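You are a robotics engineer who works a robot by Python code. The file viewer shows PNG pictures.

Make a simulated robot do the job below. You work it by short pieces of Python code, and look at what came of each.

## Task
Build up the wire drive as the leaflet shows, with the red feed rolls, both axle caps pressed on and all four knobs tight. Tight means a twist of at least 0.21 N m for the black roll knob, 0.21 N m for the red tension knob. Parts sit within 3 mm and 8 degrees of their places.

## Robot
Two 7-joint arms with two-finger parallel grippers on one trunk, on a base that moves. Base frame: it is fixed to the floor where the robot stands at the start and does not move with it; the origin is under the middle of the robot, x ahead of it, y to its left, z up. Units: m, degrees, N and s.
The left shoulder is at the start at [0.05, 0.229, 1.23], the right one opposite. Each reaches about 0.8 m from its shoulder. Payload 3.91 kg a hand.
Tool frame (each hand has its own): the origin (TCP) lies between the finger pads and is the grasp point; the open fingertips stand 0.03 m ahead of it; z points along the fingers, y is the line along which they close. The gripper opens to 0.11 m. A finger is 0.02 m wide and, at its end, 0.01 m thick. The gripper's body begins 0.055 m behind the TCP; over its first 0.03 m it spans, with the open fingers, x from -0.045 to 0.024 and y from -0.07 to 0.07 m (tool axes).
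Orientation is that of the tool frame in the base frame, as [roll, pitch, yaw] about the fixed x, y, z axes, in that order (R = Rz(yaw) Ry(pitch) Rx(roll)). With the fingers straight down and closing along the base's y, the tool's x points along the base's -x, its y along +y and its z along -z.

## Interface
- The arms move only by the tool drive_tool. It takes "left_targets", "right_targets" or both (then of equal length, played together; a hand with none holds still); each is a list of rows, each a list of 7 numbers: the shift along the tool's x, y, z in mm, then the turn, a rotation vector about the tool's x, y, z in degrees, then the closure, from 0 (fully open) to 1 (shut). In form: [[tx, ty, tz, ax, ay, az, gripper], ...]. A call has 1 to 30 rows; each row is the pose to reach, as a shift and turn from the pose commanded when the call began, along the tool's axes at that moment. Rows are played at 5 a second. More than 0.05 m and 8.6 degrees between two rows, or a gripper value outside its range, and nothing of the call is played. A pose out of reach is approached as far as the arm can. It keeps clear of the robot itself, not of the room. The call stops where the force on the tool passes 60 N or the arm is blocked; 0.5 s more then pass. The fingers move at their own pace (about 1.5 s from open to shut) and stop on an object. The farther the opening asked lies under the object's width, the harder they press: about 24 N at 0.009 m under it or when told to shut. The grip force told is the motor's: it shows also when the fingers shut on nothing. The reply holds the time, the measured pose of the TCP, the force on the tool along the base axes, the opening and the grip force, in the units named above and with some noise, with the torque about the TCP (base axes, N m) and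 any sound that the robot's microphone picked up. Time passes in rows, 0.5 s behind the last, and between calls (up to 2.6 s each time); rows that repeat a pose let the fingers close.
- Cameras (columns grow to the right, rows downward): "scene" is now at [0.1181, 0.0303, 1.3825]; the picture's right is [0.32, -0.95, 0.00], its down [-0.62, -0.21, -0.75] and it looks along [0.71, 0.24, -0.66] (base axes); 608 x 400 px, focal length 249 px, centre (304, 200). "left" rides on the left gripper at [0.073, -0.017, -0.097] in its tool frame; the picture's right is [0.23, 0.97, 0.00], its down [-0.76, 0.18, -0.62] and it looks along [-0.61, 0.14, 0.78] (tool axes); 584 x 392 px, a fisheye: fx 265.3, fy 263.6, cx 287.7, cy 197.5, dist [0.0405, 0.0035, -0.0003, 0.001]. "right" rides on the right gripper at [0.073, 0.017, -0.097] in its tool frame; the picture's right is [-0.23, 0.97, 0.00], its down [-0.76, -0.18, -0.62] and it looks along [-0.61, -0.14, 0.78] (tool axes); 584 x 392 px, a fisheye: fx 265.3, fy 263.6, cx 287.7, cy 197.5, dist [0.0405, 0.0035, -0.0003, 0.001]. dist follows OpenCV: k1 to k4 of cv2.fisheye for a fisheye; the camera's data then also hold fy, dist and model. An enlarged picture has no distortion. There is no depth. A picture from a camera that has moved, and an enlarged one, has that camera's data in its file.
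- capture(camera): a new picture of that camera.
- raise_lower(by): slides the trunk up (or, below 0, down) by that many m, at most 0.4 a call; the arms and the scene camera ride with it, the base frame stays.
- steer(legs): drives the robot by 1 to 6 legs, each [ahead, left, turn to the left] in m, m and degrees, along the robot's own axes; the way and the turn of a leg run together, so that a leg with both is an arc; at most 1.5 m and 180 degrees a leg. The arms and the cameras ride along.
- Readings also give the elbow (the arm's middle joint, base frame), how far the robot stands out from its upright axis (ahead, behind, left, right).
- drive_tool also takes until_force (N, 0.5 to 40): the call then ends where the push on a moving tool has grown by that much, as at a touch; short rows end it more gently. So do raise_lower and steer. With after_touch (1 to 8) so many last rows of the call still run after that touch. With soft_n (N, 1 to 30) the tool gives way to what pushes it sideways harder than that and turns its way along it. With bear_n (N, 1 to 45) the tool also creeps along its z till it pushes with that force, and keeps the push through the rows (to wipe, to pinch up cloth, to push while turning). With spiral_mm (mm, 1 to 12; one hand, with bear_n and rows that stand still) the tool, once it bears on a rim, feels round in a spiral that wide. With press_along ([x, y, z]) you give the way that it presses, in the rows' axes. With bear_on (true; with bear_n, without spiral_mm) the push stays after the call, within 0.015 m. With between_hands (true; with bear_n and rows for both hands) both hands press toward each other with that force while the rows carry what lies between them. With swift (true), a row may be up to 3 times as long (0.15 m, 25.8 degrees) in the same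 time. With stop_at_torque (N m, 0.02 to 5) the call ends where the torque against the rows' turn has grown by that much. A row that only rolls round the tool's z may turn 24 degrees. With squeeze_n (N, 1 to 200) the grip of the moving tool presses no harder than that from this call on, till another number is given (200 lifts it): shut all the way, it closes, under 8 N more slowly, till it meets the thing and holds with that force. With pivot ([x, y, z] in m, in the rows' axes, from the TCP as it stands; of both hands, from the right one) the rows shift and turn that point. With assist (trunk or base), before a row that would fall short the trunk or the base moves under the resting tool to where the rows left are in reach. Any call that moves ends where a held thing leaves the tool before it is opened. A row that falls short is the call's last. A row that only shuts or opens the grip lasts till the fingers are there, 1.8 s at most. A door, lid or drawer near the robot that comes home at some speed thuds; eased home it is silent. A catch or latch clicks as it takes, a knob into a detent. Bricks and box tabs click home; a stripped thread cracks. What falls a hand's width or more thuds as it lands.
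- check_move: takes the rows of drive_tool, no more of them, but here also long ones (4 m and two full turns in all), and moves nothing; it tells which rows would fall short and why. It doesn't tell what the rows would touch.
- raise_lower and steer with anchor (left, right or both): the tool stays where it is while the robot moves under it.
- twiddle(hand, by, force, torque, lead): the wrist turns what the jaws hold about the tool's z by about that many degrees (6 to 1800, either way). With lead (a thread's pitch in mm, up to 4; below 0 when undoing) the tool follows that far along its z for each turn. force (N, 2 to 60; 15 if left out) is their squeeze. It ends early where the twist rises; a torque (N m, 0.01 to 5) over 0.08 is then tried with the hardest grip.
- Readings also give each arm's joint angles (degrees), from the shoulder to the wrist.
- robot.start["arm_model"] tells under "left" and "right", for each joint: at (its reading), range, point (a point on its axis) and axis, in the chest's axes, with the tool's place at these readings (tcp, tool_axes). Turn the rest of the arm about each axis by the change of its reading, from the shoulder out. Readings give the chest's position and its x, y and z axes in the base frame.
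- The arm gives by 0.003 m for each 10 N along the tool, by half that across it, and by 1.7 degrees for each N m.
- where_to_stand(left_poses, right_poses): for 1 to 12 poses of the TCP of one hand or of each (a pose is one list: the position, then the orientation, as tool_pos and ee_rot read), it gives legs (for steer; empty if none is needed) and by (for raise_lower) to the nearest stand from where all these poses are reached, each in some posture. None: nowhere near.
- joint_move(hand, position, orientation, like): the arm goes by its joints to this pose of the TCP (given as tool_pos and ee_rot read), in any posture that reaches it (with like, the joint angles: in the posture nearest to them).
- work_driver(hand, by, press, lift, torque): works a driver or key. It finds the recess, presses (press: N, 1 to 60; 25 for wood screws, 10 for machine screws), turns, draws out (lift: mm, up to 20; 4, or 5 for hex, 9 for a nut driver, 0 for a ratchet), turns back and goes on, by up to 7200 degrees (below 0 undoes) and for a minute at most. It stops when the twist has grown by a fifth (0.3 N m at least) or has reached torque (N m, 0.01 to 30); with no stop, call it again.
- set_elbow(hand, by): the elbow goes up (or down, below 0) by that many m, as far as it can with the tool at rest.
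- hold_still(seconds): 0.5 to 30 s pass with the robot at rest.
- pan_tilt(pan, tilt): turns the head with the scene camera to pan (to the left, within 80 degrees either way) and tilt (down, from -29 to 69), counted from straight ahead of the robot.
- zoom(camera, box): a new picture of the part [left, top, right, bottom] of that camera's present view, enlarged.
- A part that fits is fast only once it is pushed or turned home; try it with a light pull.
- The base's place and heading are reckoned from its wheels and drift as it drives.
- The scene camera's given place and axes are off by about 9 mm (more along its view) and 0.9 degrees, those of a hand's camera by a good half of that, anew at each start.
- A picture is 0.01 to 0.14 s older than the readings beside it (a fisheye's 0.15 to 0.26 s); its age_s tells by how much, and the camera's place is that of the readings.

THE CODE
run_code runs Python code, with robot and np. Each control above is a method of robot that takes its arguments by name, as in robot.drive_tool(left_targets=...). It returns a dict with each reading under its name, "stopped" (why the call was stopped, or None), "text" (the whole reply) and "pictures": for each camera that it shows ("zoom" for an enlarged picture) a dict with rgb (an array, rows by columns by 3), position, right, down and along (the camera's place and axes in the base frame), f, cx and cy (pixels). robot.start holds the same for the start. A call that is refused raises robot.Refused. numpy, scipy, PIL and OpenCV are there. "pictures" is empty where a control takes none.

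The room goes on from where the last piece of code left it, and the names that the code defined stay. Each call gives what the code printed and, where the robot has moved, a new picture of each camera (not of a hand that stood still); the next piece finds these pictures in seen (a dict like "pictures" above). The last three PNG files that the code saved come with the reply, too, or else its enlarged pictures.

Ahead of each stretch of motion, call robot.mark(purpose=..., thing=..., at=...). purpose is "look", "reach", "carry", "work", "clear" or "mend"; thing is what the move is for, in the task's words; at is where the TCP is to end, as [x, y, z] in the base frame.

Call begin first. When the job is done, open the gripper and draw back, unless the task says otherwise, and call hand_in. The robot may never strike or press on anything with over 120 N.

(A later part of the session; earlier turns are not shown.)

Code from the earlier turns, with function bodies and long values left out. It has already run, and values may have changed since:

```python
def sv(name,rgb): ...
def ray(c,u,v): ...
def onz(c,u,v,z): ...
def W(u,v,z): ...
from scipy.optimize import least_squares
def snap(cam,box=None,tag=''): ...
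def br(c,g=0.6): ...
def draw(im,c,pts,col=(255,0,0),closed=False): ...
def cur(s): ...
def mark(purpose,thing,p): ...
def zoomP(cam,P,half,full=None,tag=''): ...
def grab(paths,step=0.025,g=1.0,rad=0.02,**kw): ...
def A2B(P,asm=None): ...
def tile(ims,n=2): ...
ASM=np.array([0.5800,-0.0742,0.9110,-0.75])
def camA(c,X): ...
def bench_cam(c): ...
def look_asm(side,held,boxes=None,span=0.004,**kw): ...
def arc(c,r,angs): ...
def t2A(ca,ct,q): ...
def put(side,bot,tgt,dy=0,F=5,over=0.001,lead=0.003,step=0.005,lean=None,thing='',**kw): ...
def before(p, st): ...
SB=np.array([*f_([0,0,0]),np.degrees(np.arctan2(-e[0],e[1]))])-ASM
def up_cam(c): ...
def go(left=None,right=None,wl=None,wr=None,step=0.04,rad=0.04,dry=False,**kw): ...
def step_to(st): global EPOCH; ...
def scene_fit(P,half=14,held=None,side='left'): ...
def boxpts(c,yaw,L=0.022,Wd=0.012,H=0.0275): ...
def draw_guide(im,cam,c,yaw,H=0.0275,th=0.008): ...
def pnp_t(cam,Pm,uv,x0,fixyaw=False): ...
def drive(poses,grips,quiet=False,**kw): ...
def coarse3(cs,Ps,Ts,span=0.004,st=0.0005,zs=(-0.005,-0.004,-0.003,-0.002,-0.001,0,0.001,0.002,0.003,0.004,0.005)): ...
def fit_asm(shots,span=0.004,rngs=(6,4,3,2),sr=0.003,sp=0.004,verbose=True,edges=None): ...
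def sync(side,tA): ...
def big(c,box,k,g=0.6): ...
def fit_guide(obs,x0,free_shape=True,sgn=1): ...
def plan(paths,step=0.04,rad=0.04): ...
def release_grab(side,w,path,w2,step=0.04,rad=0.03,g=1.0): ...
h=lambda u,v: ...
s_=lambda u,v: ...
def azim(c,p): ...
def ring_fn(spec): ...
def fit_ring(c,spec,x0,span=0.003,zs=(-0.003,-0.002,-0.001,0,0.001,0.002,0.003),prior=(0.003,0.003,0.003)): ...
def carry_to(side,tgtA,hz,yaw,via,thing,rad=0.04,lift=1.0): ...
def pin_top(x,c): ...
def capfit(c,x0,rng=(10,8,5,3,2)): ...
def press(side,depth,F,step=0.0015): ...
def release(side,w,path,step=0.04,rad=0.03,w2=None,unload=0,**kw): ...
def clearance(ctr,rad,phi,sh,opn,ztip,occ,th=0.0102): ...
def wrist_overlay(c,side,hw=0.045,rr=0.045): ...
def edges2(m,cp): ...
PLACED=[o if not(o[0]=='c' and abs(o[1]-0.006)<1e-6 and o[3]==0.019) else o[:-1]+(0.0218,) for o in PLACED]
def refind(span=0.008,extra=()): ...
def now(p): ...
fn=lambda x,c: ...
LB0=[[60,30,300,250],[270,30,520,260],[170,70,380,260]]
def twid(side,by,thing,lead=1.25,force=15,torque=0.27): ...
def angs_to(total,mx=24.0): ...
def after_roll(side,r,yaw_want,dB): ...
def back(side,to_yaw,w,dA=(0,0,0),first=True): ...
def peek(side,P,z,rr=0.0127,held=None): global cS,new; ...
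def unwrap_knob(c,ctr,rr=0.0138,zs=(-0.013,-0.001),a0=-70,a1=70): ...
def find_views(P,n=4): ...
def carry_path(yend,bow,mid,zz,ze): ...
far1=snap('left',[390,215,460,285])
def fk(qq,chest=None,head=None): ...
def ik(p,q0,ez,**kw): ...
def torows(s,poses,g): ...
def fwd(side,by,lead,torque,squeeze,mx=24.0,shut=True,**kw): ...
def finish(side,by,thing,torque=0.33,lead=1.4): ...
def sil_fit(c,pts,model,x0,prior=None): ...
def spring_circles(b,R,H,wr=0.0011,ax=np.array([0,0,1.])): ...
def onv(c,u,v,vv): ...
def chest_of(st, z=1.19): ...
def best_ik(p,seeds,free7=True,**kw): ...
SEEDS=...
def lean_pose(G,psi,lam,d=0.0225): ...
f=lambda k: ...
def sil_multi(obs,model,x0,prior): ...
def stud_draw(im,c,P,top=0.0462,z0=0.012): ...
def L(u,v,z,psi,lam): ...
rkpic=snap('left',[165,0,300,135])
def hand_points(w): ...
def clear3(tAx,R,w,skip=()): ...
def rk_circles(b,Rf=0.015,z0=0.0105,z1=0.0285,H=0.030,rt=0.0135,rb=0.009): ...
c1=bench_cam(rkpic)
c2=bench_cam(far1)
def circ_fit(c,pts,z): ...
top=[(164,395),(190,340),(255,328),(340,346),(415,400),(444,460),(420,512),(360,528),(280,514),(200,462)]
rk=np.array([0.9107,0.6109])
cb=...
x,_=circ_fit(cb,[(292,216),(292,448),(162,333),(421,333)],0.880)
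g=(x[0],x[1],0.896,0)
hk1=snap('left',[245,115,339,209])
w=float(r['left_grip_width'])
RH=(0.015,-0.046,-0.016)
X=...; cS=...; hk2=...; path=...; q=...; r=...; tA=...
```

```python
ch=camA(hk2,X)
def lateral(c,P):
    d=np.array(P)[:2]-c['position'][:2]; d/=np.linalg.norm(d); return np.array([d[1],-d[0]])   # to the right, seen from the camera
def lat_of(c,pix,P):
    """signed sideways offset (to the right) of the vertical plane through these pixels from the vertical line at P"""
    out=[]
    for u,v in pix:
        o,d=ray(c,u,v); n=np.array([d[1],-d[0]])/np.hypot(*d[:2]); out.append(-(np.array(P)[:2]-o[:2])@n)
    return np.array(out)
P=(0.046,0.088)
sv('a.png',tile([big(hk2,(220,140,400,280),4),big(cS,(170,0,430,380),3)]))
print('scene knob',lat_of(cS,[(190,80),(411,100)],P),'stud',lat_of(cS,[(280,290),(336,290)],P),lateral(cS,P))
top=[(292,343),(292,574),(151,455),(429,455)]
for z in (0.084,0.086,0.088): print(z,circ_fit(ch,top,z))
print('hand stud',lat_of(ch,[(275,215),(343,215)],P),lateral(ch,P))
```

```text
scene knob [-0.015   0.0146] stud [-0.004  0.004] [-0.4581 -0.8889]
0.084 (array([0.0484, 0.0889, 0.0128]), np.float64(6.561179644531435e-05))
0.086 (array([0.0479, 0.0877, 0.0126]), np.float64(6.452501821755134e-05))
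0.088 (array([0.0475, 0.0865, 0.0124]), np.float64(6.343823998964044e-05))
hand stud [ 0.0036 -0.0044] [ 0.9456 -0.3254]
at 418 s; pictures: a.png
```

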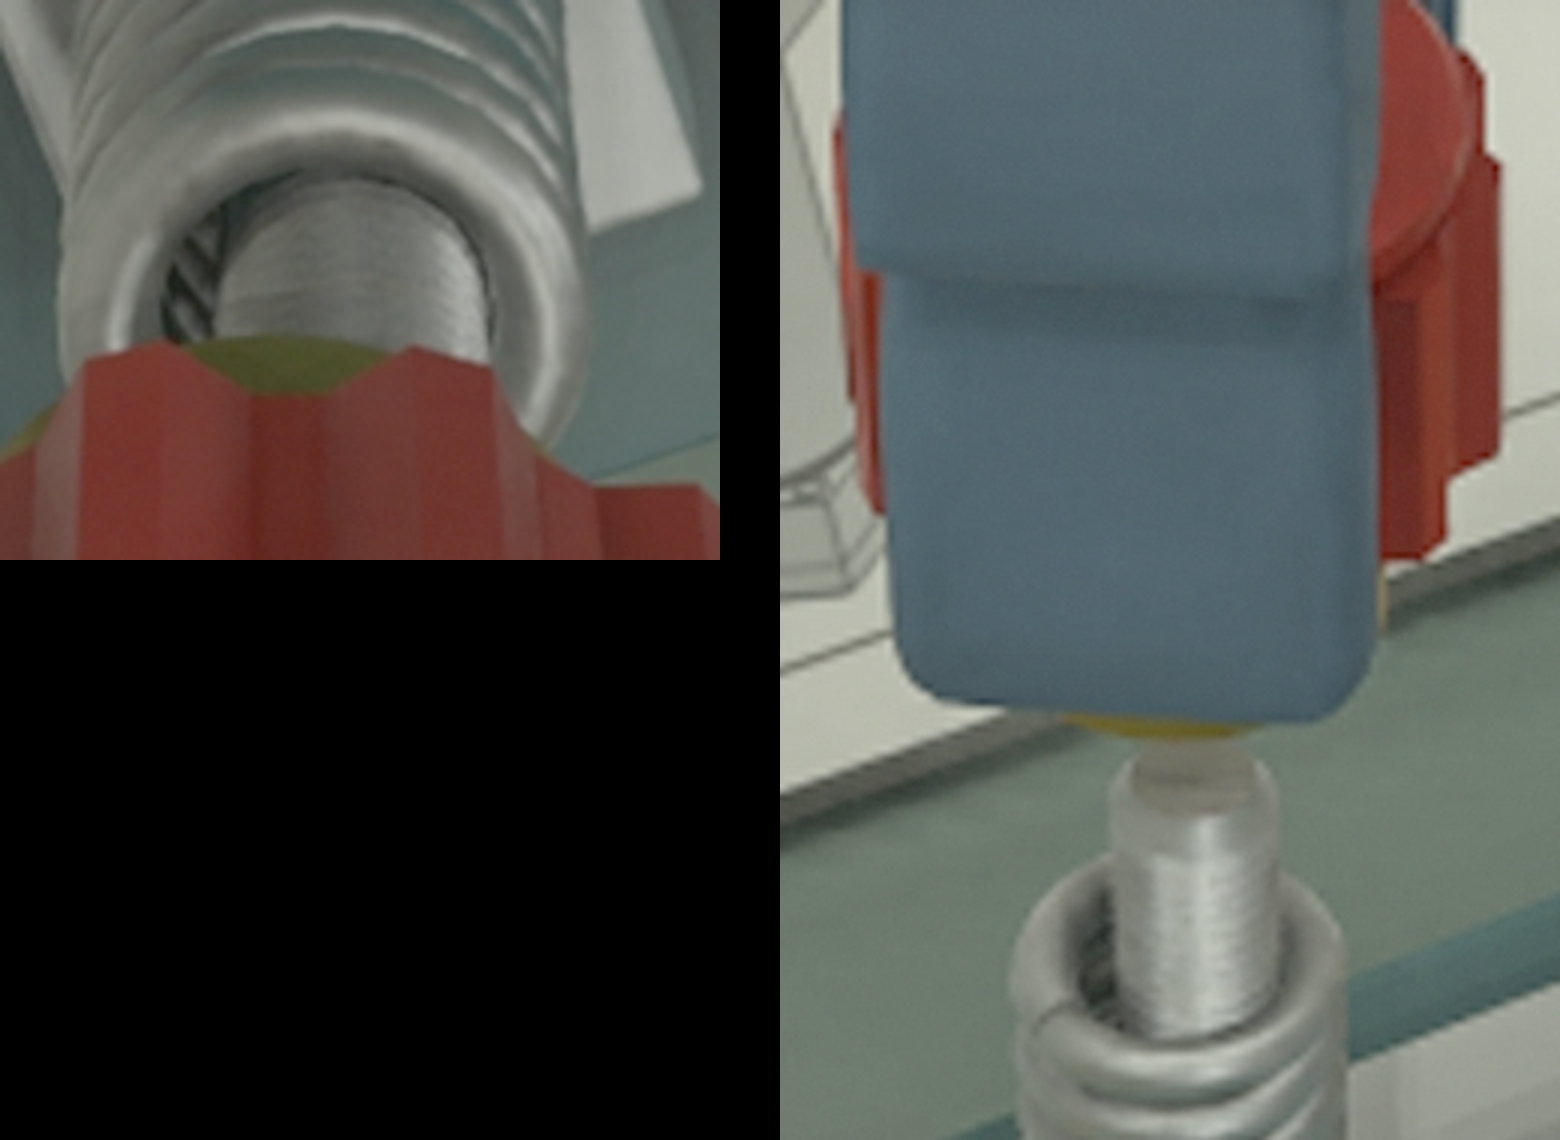

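```python
print('boss apex',lat_of(ch,[(292.5,224)],P),'top',lat_of(ch,[(290,455)],P))
sync('left',tA)
r=put('left',np.array([0.0481,0.0871,0.056]),np.array([0.046,0.088,0.038]),dy=0,F=4,over=0.001,lead=0.004,step=0.0025,thing='red tension knob')
RB54=[[90,0,310,190],[200,0,400,200],[170,60,380,260]]
cs,X,views=look_asm('left',RH,RB54); ca=camA(cs[2],X); cu=up_cam(cs[2]); tA=t2A(ca,cu,[0,0,0]); print('tool',tA,'bottom',tA[2]-0.0457)
hk2=snap('left',[245,100,339,194]); cS,vs=scene_fit([0.046,0.088,0.045],half=13,held=RH)
im=br(cS).copy(); stud_draw(im,cS,P)
sv('a.png',tile([br(hk2),im]))
```

```text
boss apex [0.0015] top [0.0019]
t 420.6 stopped stopped in row 9 (left hand): the force on the tool changed by as much as was asked; the commanded pose now lies on the row's line, as far along as the tool got base [0.1151, 0.2989, -24.2] chest 1.1907
  left [ 0.6207  0.0131  0.997  54.1062  0.0355 -0.0256] F [-0.0213 -0.5095  0.4   ] T [-0.02, 0.01, -0.05] w 0.0276 24.4 q [83, 22, -81, 86, 83, -96, 155] elb [0.66 0.31 1.16]
  >> left joints allow a turn about the tool's z of: [320.0, -20.0]
  >> stopped in row 9 (left hand): the force on the tool changed by as much as was asked; the commanded pose now lies on the row's line, as far along as the tool got
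  down 16.7 mm; the seat is at 18.0
plate fit left [-0.31  1.5   0.45] [-0.25  0.18 -0.01] sd [0.36 0.32 0.16] good 158 of 175
tool [0.0455 0.0882 0.0851] bottom 0.039355493670576634
plate fit scene [-2.66 -0.85  1.5 ] [ 0.1  -0.31  0.12] sd [0.67 0.87 1.26] good 160 of 175
at 421 s; pictures: scene, left, a.png
```

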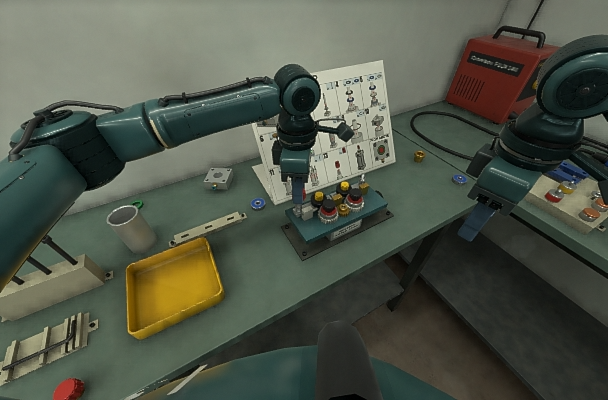

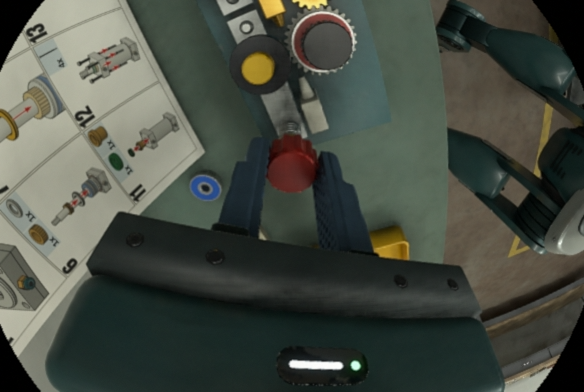

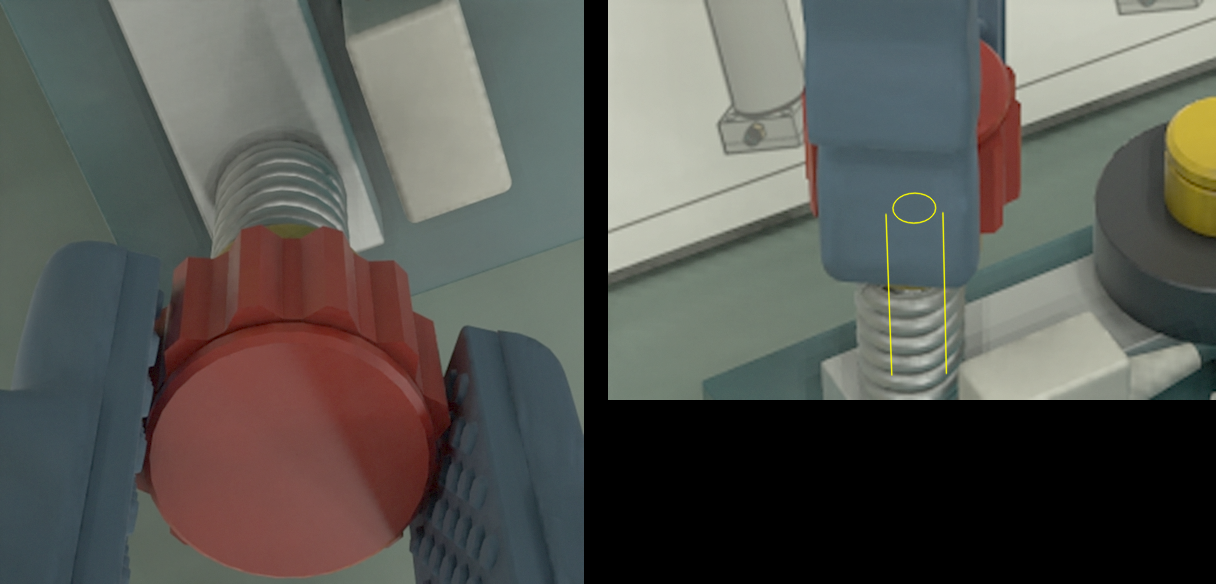

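```python
sync('left',tA); TURNED=[]
def peek_red(P,ztop):
    global cS,hk2
    cS,vs=scene_fit([P[0],P[1],0.045],half=13,held=RH); hk2=snap('left',[245,100,339,194]); im=br(cS).copy()
    draw(im,cS,arc([P[0],P[1],ztop],0.0127,range(0,360,6))[0],(0,255,0),True); sv('a.png',tile([br(hk2),im]))
mark("work","red tension knob",cur('left')-np.array([0,0,0.005,0,0,0]))
r=fwd('left',cur('left')[3]+260,1.4,0.12,12,shut=False)
if not r['stopped']:
    r=back('left',54,0.037)
    r=fwd('left',314,1.4,0.12,12)
peek_red(P,0.0699-0.0025)
```

```text
t 423.9 stopped None base [0.1151, 0.2988, -24.2] chest 1.1908
  left [   0.6201    0.0141    0.9958 -260.       -0.        0.    ] F [-1.5588 -3.0166 -0.4   ] T [0.01, -0.02, 0.03] w 0.0281 12.9 q [86, 23, -85, 86, 86, -93, -159] elb [0.66 0.31 1.17]
  >> left joints allow a turn about the tool's z of: [10.0, -330.0]
  turned 314.1 raw [0.6201 0.0142 0.9954]
t 427.8 stopped None base [0.1151, 0.2989, -24.2] chest 1.192
  left [ 0.6201  0.0141  0.9958 54.     -0.      0.    ] F [-0.0449 -0.6066 -0.2   ] T [-0.03, 0.02, 0.02] w 0.0371 0.1 q [82, 22, -80, 85, 82, -96, 155] elb [0.66 0.31 1.15]
  >> left joints allow a turn about the tool's z of: [320.0, -20.0]
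t 432.1 stopped None base [0.1151, 0.2989, -24.2] chest 1.1916
  left [   0.6201    0.0141    0.9946 -260.       -0.        0.    ] F [ 0.3176 -0.3862 -0.4   ] T [0.04, 0.0, 0.02] w 0.0291 11.1 q [86, 23, -86, 86, 86, -93, -159] elb [0.66 0.31 1.17]
  >> left joints allow a turn about the tool's z of: [10.0, -330.0]
  turned 314.0 raw [0.6201 0.0145 0.9949]
plate fit scene [-2.32 -0.51  1.15] [ 0.06 -0.28  0.1 ] sd [0.75 0.84 1.21] good 152 of 171
at 432 s; pictures: scene, left, a.png
```

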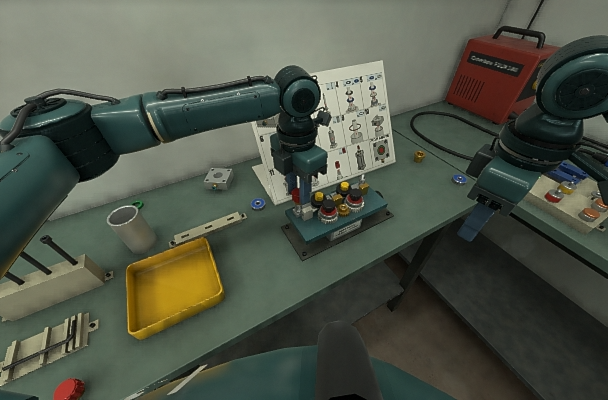

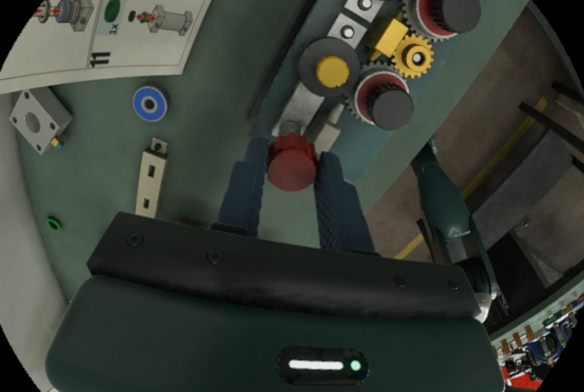

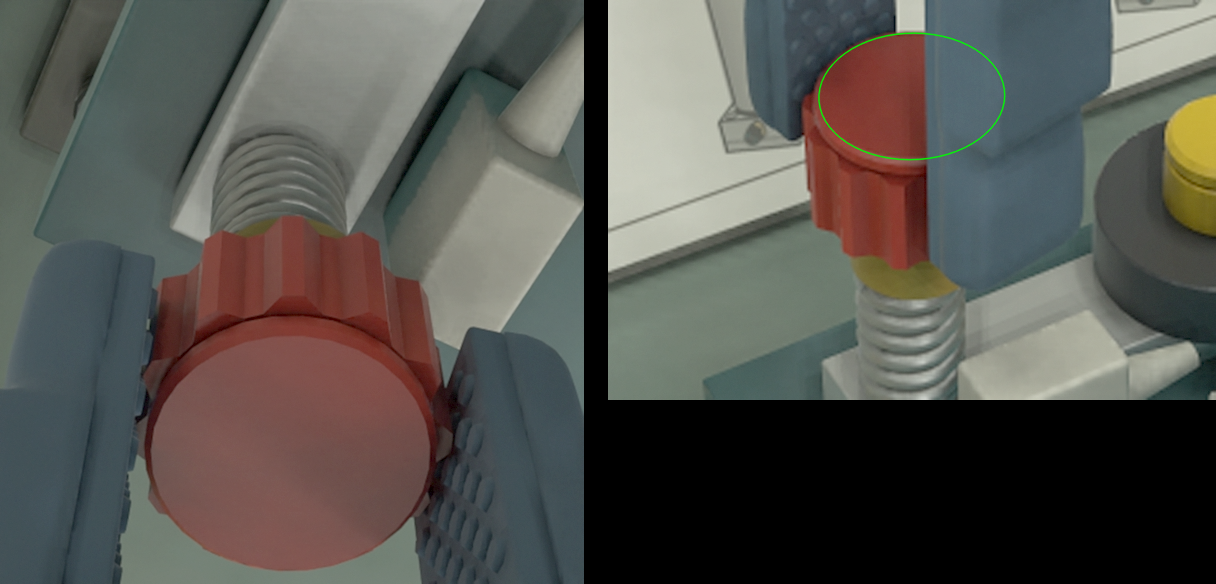

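```python
r=back('left',54,0.037)
r=fwd('left',314,1.4,0.12,12)
if not r['stopped']:
    r=back('left',54,0.037)
    r=fwd('left',314,1.4,0.12,16,mx=18)
peek_red(P,0.0645); print(sum(TURNED))
```

```text
t 436.2 stopped None base [0.1151, 0.2989, -24.2] chest 1.1934
  left [ 0.6201  0.0141  0.9946 54.     -0.      0.    ] F [-0.4573 -0.609   0.    ] T [0.0, 0.02, -0.01] w 0.0372 0.2 q [83, 22, -81, 86, 83, -96, 155] elb [0.66 0.31 1.16]
  >> left joints allow a turn about the tool's z of: [320.0, -20.0]
t 440.2 stopped None base [0.1151, 0.2989, -24.2] chest 1.1901
  left [   0.6201    0.0141    0.9934 -260.       -0.        0.    ] F [ 1.0972 -0.988  -0.2   ] T [-0.01, 0.0, 0.0] w 0.0292 11.4 q [86, 23, -86, 86, 86, -93, -159] elb [0.66 0.31 1.17]
  >> left joints allow a turn about the tool's z of: [10.0, -330.0]
  turned 314.0 raw [0.6199 0.0135 0.9945]
t 444.4 stopped None base [0.1151, 0.2989, -24.2] chest 1.1879
  left [ 0.6201  0.0141  0.9934 54.     -0.      0.    ] F [-0.0024  0.4123 -0.2   ] T [0.02, 0.0, 0.0] w 0.0371 0.1 q [83, 22, -81, 86, 83, -96, 155] elb [0.66 0.31 1.15]
  >> left joints allow a turn about the tool's z of: [320.0, -20.0]
t 449.5 stopped None base [0.1151, 0.2989, -24.2] chest 1.1907
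  left [   0.6201    0.0141    0.9922 -260.       -0.        0.    ] F [ 0.827  -0.4075  0.4   ] T [0.0, 0.03, 0.04] w 0.0285 13.7 q [85, 22, -85, 86, 85, -93, -159] elb [0.66 0.31 1.17]
  >> left joints allow a turn about the tool's z of: [10.0, -330.0]
  turned 314.0 raw [0.6208 0.0143 0.9928]
plate fit scene [-2.48 -0.95  2.  ] [ 0.12 -0.25  0.14] sd [0.72 0.9  1.24] good 155 of 169
1256.1062499790837
at 449 s; pictures: scene, a.png
```

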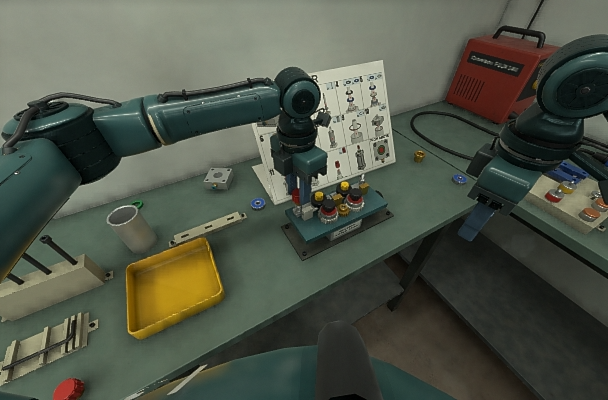

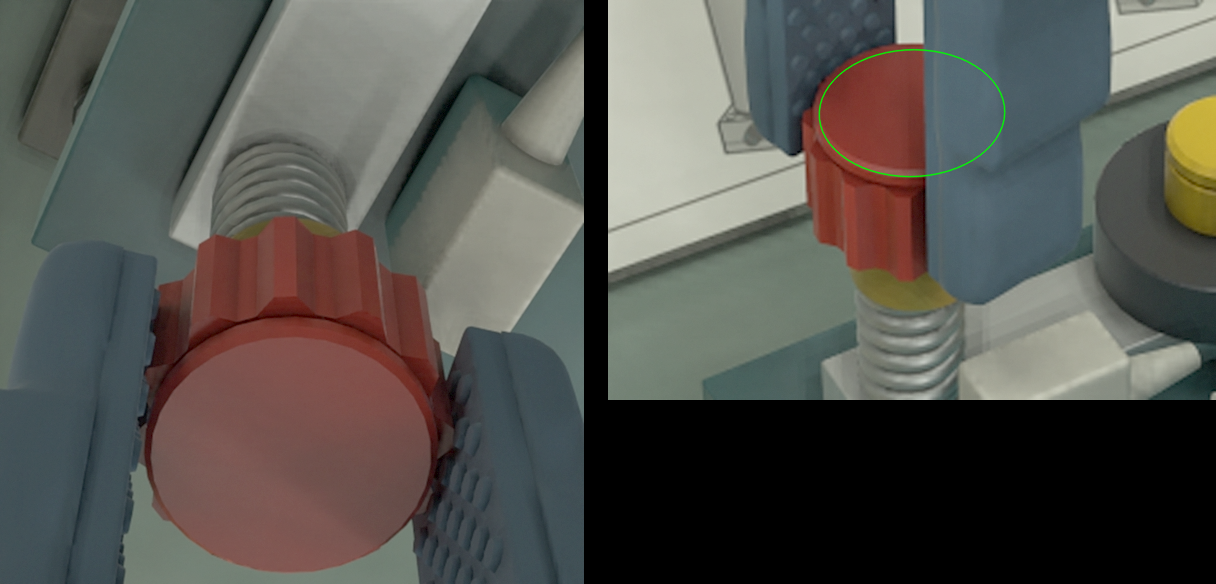

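```python
r=back('left',54,0.037)
r=fwd('left',275,1.4,0.2,200,mx=10)
peek_red(P,0.0645); print(sum(TURNED))
```

```text
t 453.3 stopped None base [0.1151, 0.2989, -24.2] chest 1.1894
  left [ 0.6201  0.0141  0.9922 54.     -0.      0.    ] F [-0.1208 -0.0735 -0.2   ] T [0.0, -0.01, 0.0] w 0.0367 0.1 q [83, 22, -81, 86, 83, -96, 155] elb [0.65 0.31 1.16]
  >> left joints allow a turn about the tool's z of: [320.0, -20.0]
t 460.4 stopped stopped in row 23 (left hand): the torque grew by the amount asked; the commanded pose is now the measured one base [0.1151, 0.2989, -24.2] chest 1.1873
  left [   0.6201    0.0141    0.9914 -145.3999   -0.        0.    ] F [ 1.1707 -1.1088 -0.1   ] T [0.01, -0.01, -0.11] w 0.0278 24.1 q [86, 23, -86, 86, 86, -92, -44] elb [0.66 0.31 1.17]
  >> left joints allow a turn about the tool's z of: [120.0, -220.0]
  >> stopped in row 23 (left hand): the torque grew by the amount asked; the commanded pose is now the measured one
  turned 199.4 raw [0.6206 0.0141 0.9926]
plate fit scene [-2.7  -0.68  1.44] [ 0.09 -0.31  0.1 ] sd [0.68 0.87 1.25] good 155 of 173
1455.5061627125767
at 460 s; pictures: scene, left, a.png
```

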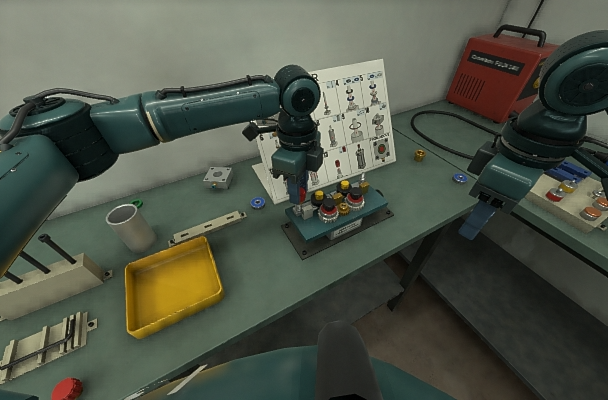

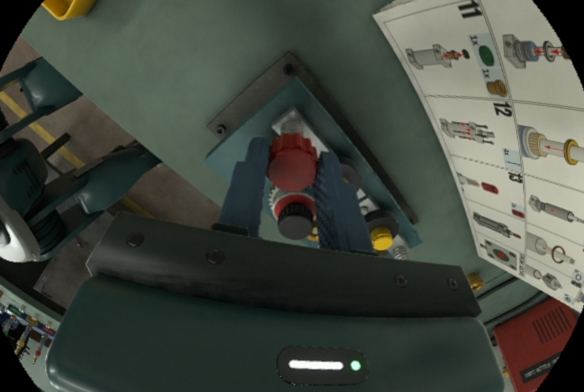

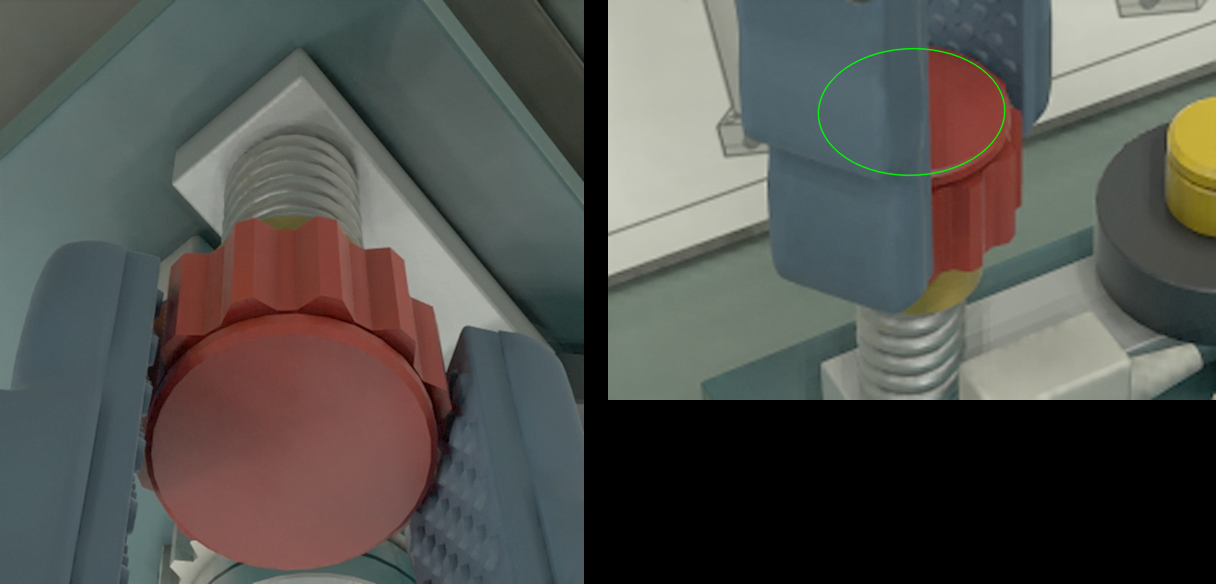

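```python
r=finish('left',75,'red tension knob')
PLACED.append(('c',0.046,0.088,0.015,0.034,0.0645))
peek_red(P,0.0645)
rk1=now((0.522,0.466)); print(rk1)
full=snap('scene'); z1=zoomP('scene',W(rk1[0],rk1[1],0.875),24,full); sv('b.png',br(z1))
TG3={'rk1':[*rk1,0.896,-20,0,0],'rk1h':[*rk1,0.96,-20,0,0],'oR':[*A2B([0.046,-0.088,0.08]),-60,0,0],'oRh':[*A2B([0.046,-0.088,0.13]),-60,0,0]}
for st in ((0.185,0.05,-25),(0.185,0.05,-38),(0.185,0.0,-38),(0.16,0.05,-38),(0.185,0.0,-25)):
    print(st)
    for k,p in TG3.items():
        x,e,m,el=best_ik(p,SEEDS,**chest_of(st)); print('  ',k,np.round(x).astype(int),'err',round(e,1),'margin',round(m),el.round(2))
```

```text
t 474.2 stopped the twist at the wrist rose to the torque asked for base [0.1151, 0.2989, -24.2] chest 1.1873
  left [   0.6206    0.0143    0.9925 -190.1999   -0.1161   -0.0807] F [-1.1586 -0.9527  0.1   ] T [0.0, 0.0, 0.0] w 0.0439 0.0 q [86, 23, -85, 86, 86, -93, -89] elb [0.66 0.31 1.17]
  >> fingers rolled: 41.0
  >> strokes: 2
  >> stopped: the twist at the wrist rose to the torque asked for
yaw -145.39991273349312 -> -190.1999127334931
plate fit scene [-2.88 -1.09  1.93] [ 0.14 -0.3   0.13] sd [0.71 0.94 1.34] good 156 of 173
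[0.5174 0.4669]
(0.185, 0.05, -25)
   rk1 [ 36 127 -90 125  93 -36   2] err 0.0 margin 19 [0.35 0.51 1.33]
   rk1h [ 62 136 -90 128  94 -62  -4] err 0.0 margin 11 [0.26 0.52 1.29]
   oR [ 100    9 -105   80  102  -79   34] err 0.0 margin 32 [0.62 0.13 1.24]
   oRh [ 107    9 -106   80  110  -80   32] err 0.0 margin 32 [0.61 0.14 1.28]
(0.185, 0.05, -38)
   rk1 [  18  134 -105  123  139  -10  -42] err 0.0 margin 13 [0.46 0.43 1.38]
   rk1h [  16  146 -101  127  152  -20  -55] err 0.0 margin 1 [0.43 0.39 1.43]
   oR [ 102   28 -108   95  100  -77   43] err 0.0 margin 38 [0.66 0.13 1.24]
   oRh [ 110   27 -110   95  108  -79   41] err 0.0 margin 36 [0.65 0.13 1.28]
(0.185, 0.0, -38)
   rk1 [  28  134 -112  114  143  -19  -52] err 0.0 margin 13 [0.43 0.4  1.37]
   rk1h [  22  144 -107  117  153  -26  -61] err 0.0 margin 3 [0.41 0.36 1.41]
   oR [ 103   37 -108  106   98  -78   44] err 0.0 margin 37 [0.67 0.13 1.24]
   oRh [ 112   36 -110  105  106  -79   42] err 0.0 margin 36 [0.66 0.13 1.28]
(0.16, 0.05, -38)
   rk1 [  17  132 -101  121  137  -13  -38] err 0.0 margin 15 [0.44 0.43 1.37]
   rk1h [ 15 144 -97 124 149 -22 -49] err 0.0 margin 3 [0.41 0.4  1.42]
   oR [ 102   28 -108   91  101  -78   38] err 0.0 margin 37 [0.64 0.13 1.24]
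   oRh [ 110   28 -110   91  108  -80   36] err 0.0 margin 35 [0.63 0.13 1.28]
(0.185, 0.0, -25)
   rk1 [ 27 128 -90 117 110 -29 -18] err 0.0 margin 19 [0.36 0.45 1.34]
   rk1h [ 53 137 -90 120 102 -55 -16] err 0.0 margin 10 [0.27 0.46 1.32]
   oR [ 102   18 -107   92  101  -77   36] err 0.0 margin 38 [0.63 0.13 1.25]
   oRh [ 110   17 -108   91  109  -78   34] err 0.0 margin 37 [0.62 0.13 1.29]
at 474 s; pictures: scene, left, a.png, b.png
```

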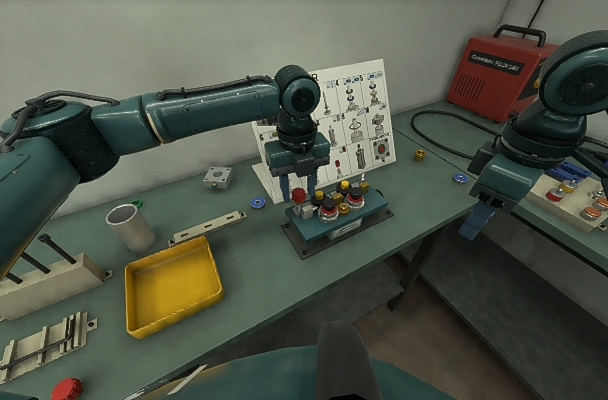

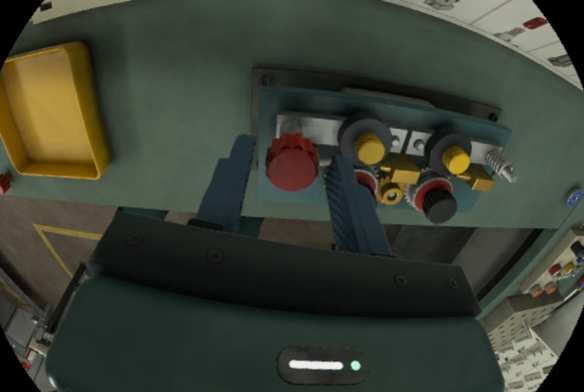

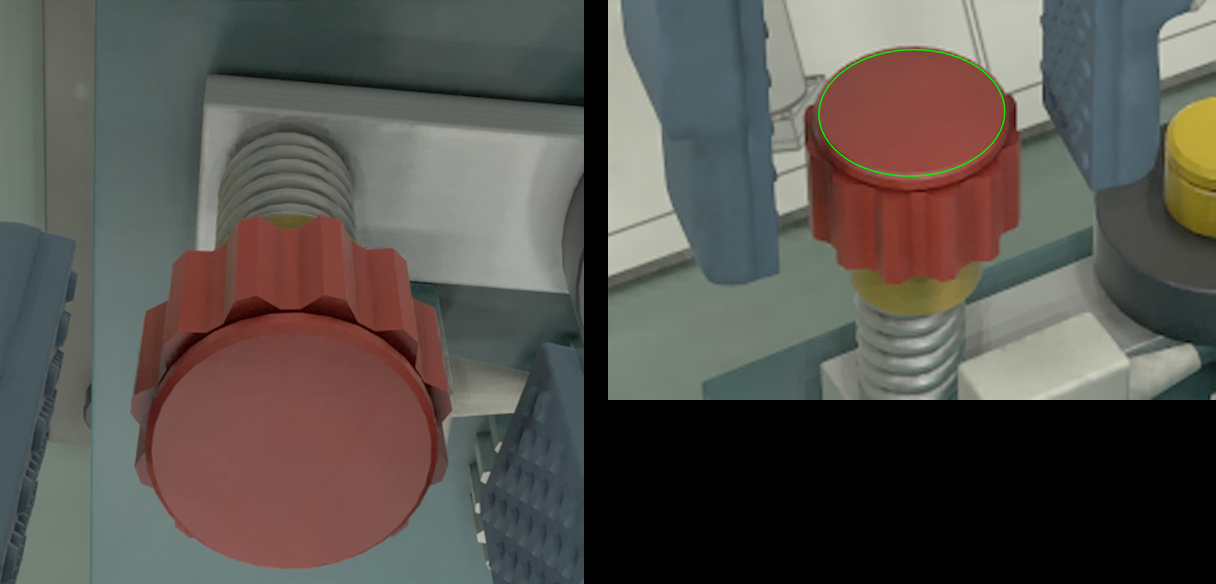

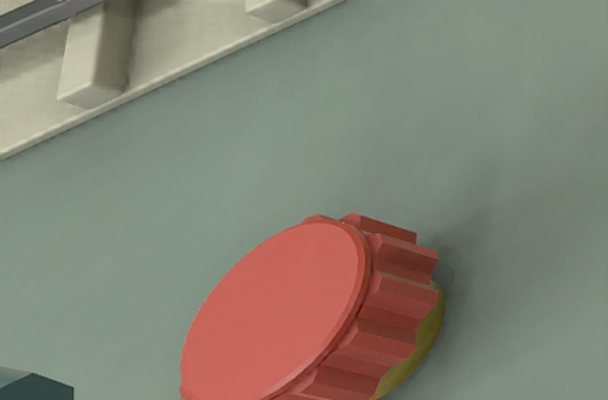

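```python
cs,X,views=look_asm('left',None,LB0); ca=camA(cs[2],X); cu=up_cam(cs[2]); tA=t2A(ca,cu,[0,0,0]); print('tool',tA); sync('left',tA)
st=(0.18,0.02,-22); q=cur('left'); pb=before((0.62,0.33,1.055,-50),st); print(q,pb)
path=[(q[0],q[1],1.045,q[3]+3),(0.69,0.24,1.06,-125),tuple(pb)]
if go(left=path,wl=0.048,dry=True,step=0.048):
    mark("reach","red tension knob",(rk1[0],rk1[1],0.932)); r=go(left=path,wl=0.048,step=0.048)
    r=step_to(st)
    for k in range(2):
        new,v=refind(); ASM[:2]=(new-SB)[:2]; ASM[3]=(new-SB)[3]
    print(ASM); sv('a.png',v)
```

```text
plate fit left [-0.51  0.22  0.28] [-0.12 -0.13  0.1 ] sd [0.34 0.27 0.3 ] good 187 of 211
tool [0.0458 0.0882 0.0806]
[   0.6203    0.0142    0.9926 -190.1999   -0.1161   -0.0807] [  0.6907   0.4407   1.055  -65.9      0.       0.    ]
20 rows: every row is in reach
t 478.5 stopped None base [0.1151, 0.2989, -24.2] chest 1.1821
  left [  0.6911   0.441    1.0549 -65.9251  -0.0253  -0.066 ] F [0.1682 0.2678 0.7   ] T [-0.01, -0.01, -0.02] w 0.048 0.2 q [82, 102, -71, 122, 98, -99, -8] elb [0.52 0.68 1.19]
  >> left joints allow a turn about the tool's z of: [160.0, -180.0]
t 480.9 stopped None base [0.172, 0.0584, -8.2] chest 1.1824
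  left [  0.6176   0.3262   1.0556 -49.9188  -0.0076  -0.0881] F [-0.3862 -0.3176  0.5   ] T [-0.01, 0.0, 0.0] w 0.048 0.0 q [82, 102, -71, 122, 98, -99, -8] elb [0.38 0.51 1.19]
  right [ 0.4675 -0.3351  1.0583 27.5946 -0.0572 -0.0787] F [-0.7487 -0.538  -0.1   ] T [-0.01, 0.02, 0.01] w 0.0436 0.0 q [89, 54, -76, 116, 96, -102, 13] elb [ 0.23 -0.51  1.19]
stand [  0.1809   0.016  -21.9   ]
plate fit scene [-1.46  1.51  0.55] [ 0.   -0.27 -0.09] sd [0.65 0.8  0.6 ] good 169 of 176
drive [ 0.5724 -0.0741  0.9102 -1.0511] was [ 0.5728 -0.0731  0.912  -1.1449]
plate fit scene [-1.34 -0.19  0.54] [-0.03 -0.26  0.11] sd [0.66 0.81 0.61] good 166 of 176
drive [ 0.5723 -0.0742  0.9102 -1.0323] was [ 0.5729 -0.0741  0.912  -0.9259]
[ 0.5729 -0.0741  0.912  -0.9071]
at 481 s; pictures: scene, right, left, a.png
```

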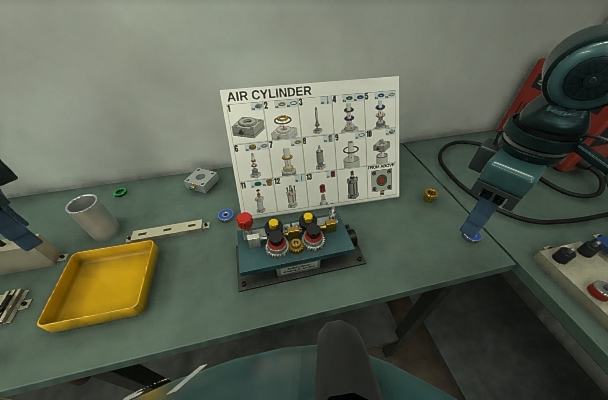

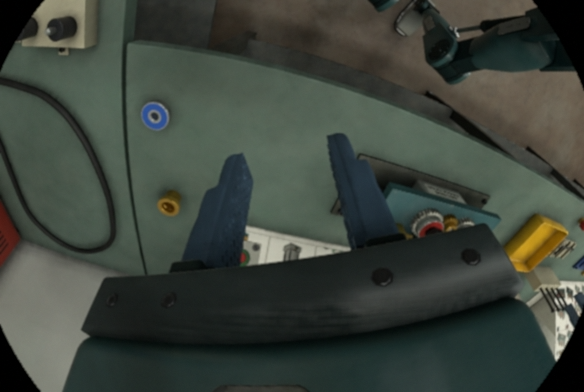

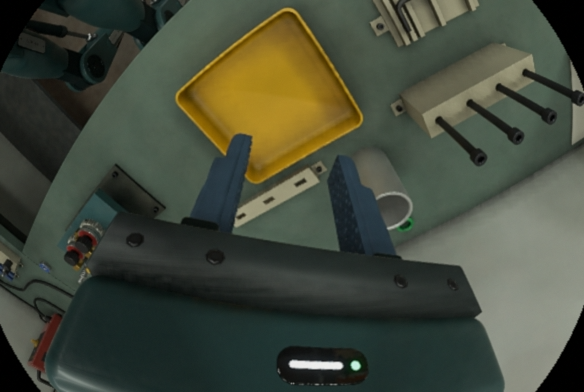

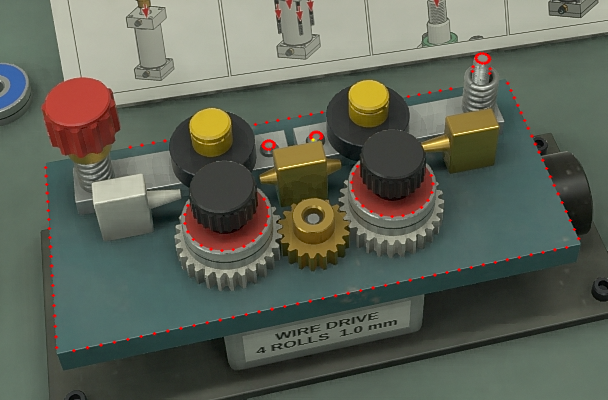

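```python
rk1=now((0.522,0.466)); print(rk1); y=-25
path=[(0.56,0.43,1.02,-35),(rk1[0]+0.004,rk1[1]-0.003,0.97,y),(rk1[0],rk1[1],0.932,y)]
if go(left=path+[(rk1[0],rk1[1],0.895,y)],dry=True,step=0.045):
    mark("reach","red tension knob",path[-1]); r=go(left=path,step=0.045)
    full=snap('left'); c=zoomP('left',W(rk1[0],rk1[1],0.87),46,full); cb=bench_cam(c)
    im=br(c,0.6).copy(); draw(im,cb,arc([rk1[0],rk1[1],0.880],0.0127,range(0,360,6))[0],(0,255,0),True); sv('a.png',im)
```

```text
[0.5153 0.4656]
9 rows: every row is in reach
t 482.9 stopped None base [0.1719, 0.0587, -8.2] chest 1.1871
  left [  0.5159   0.4657   0.932  -25.05    -0.0453   0.0212] F [-0.2441  0.2654 -0.1   ] T [-0.03, 0.03, 0.03] w 0.048 0.1 q [82, 131, -100, 121, 86, -73, -12] elb [0.23 0.51 1.21]
  >> left joints allow a turn about the tool's z of: [160.0, -180.0]
at 483 s; pictures: scene, left, a.png
```

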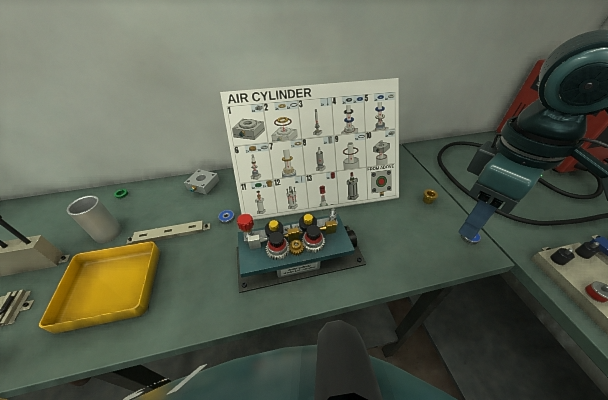

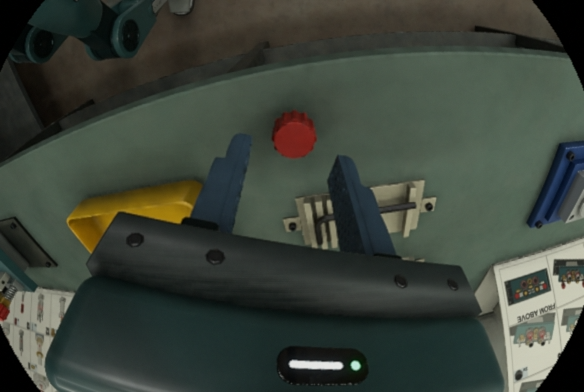

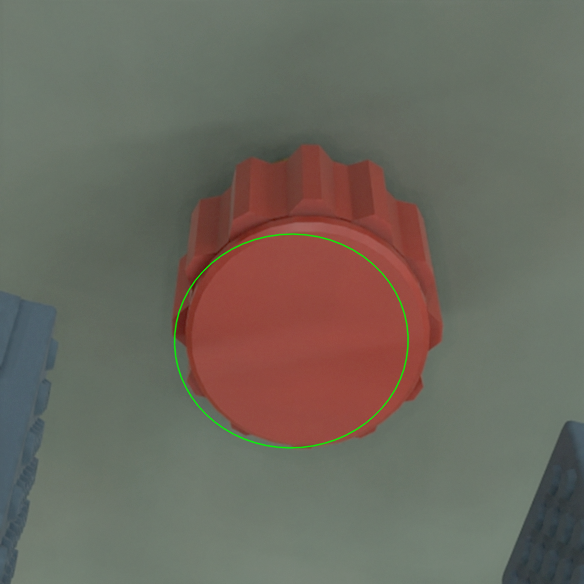

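```python
x,e=circ_fit(cb,[(309,233),(306,444),(191,337),(424,339)],0.880); print(x,e)
g=(x[0],x[1],0.896,y)
mark("reach","red tension knob",g); r=grab({'left':[(g[0],g[1],0.912,y),g]},squeeze_n=200)
hk1=snap('left',[245,100,339,194]); w=float(r['left_grip_width'])
if 0.025<w<0.033:
    q=cur('left'); T=A2B([0.046,-0.088,0.0462+0.008+0.046]); yend=56
    path=[(q[0],q[1],0.95,y),(0.56,0.42,1.01,-15),(0.63,0.28,1.05,5),(0.63,0.03,1.06,35),(T[0],T[1],1.05,yend),(*T,yend)]
    if go(left=path+[(T[0],T[1],T[2]-0.025,yend)],dry=True,step=0.048):
        mark("carry","red tension knob",path[-1]); r=go(left=path,step=0.048)
        RBR=[[180,30,400,230],[300,100,520,320],[330,0,540,200]]
        hk2=snap('left',[245,100,339,194]); P=(0.046,-0.088); cS,vs=scene_fit([0.046,-0.088,0.055],half=13,held=RH)
        sv('a.png',tile([br(hk1),br(hk2),br(cS)]))
```

```text
[0.5154 0.4674 0.0126] 7.27828052903049e-05
t 485.0 stopped None base [0.1719, 0.0587, -8.2] chest 1.1871
  left [  0.5156   0.4678   0.8955 -25.025    0.0679  -0.0318] F [ 0.538  -0.7487  0.1   ] T [-0.03, 0.02, 0.01] w 0.0285 24.3 q [82, 128, -108, 119, 83, -66, -12] elb [0.24 0.51 1.21]
  >> left joints allow a turn about the tool's z of: [160.0, -190.0]
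20 rows: every row is in reach
t 489.4 stopped None base [0.1719, 0.0587, -8.2] chest 1.1838
  left [ 0.6172 -0.1624  1.0125 55.975   0.0207 -0.014 ] F [-0.0024  0.4123  0.    ] T [-0.01, 0.01, -0.02] w 0.0285 24.3 q [82, 11, -76, 84, 80, -101, 149] elb [0.61 0.13 1.15]
  >> left joints allow a turn about the tool's z of: [320.0, -20.0]
plate fit scene [-3.34 -0.27 -1.07] [-0.05 -0.54  0.15] sd [0.61 0.69 0.58] good 156 of 164
at 489 s; pictures: scene, left, a.png
```

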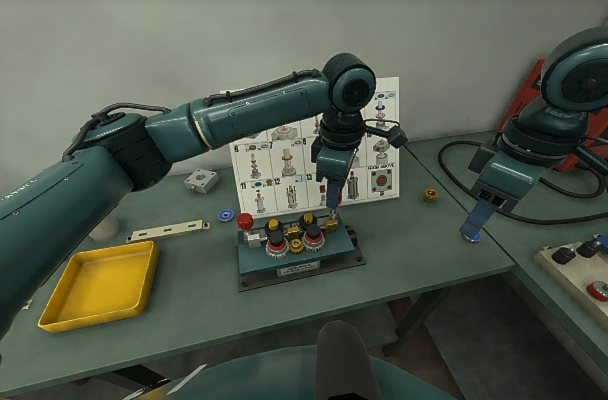

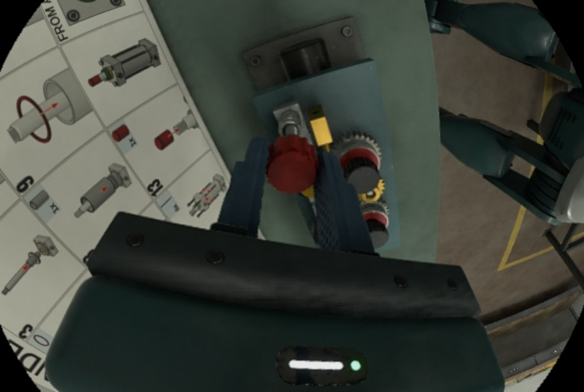

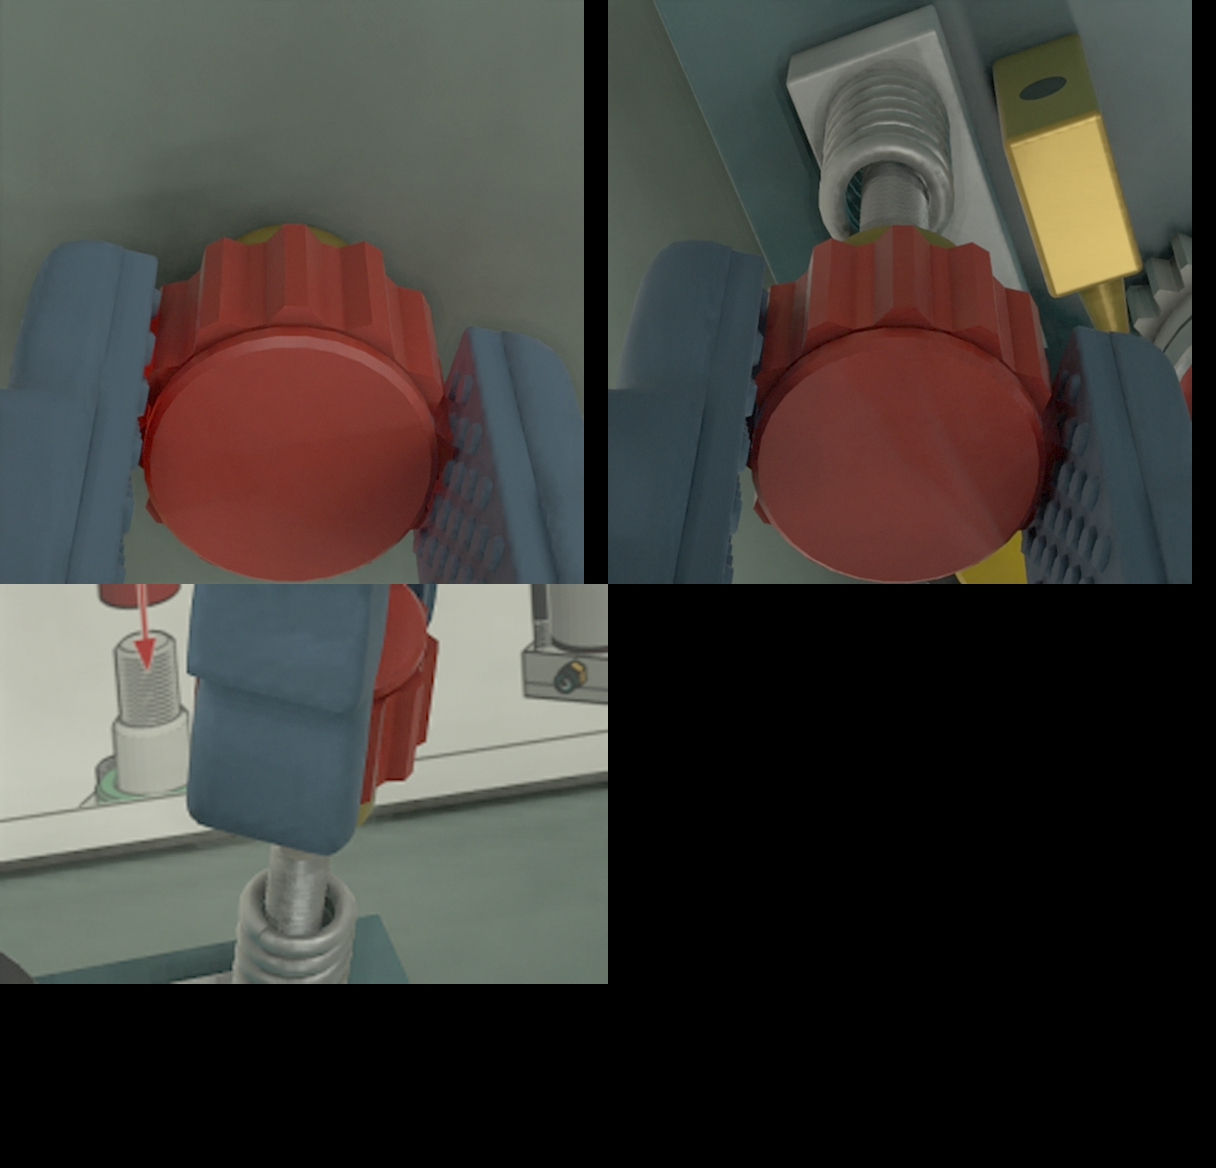

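```python
RBR=[[230,40,400,170],[310,100,430,260],[245,50,405,210]]
cs,X,views=look_asm('left',RH,RBR); ca=camA(cs[2],X); cu=up_cam(cs[2]); tA=t2A(ca,cu,[0,0,0]); print('tool',tA)
ch=camA(hk2,X)
print('scene: flute',lat_of(cS,[(438,62),(427,150)],P),'disc',lat_of(cS,[(427,48)],P),'boss',lat_of(cS,[(375,222)],P),'left',lat_of(cS,[(195,103)],P),'stud',lat_of(cS,[(270,290),(326,297)],P),lateral(cS,P))
top=[(292,348),(292,579),(151,460),(431,460)]
for z in (0.084,0.086,0.088): print(z,circ_fit(ch,top,z))
print('hand stud',lat_of(ch,[(253,215),(321,215)],P),'boss apex',lat_of(ch,[(294,225)],P),'top',lat_of(ch,[(291,460)],P),lateral(ch,P))
im=br(cS).copy(); stud_draw(im,cS,P); im2=br(hk2).copy(); stud_draw(im2,ch,P)
sv('a.png',tile([im2,im,views[0],big(cS,(170,0,460,380),1)]))
```

```text
plate fit left [ 0.92 -0.89  0.52] [0.28 0.23 0.1 ] sd [0.34 0.36 0.26] good 179 of 189
tool [ 0.046  -0.0879  0.1013]
scene: flute [0.0142 0.0144] disc [0.0126] boss [0.0091] left [-0.0156] stud [-0.0035  0.004 ] [-0.3893 -0.9211]
0.084 (array([ 0.0468, -0.0858,  0.0129]), np.float64(6.106702129588795e-05))
0.086 (array([ 0.0464, -0.0871,  0.0127]), np.float64(6.004647038600035e-05))
0.088 (array([ 0.0459, -0.0884,  0.0125]), np.float64(5.902591947542623e-05))
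hand stud [ 0.0041 -0.0038] boss apex [-0.0007] top [0.] [ 0.9489 -0.3155]
at 489 s; pictures: a.png
```

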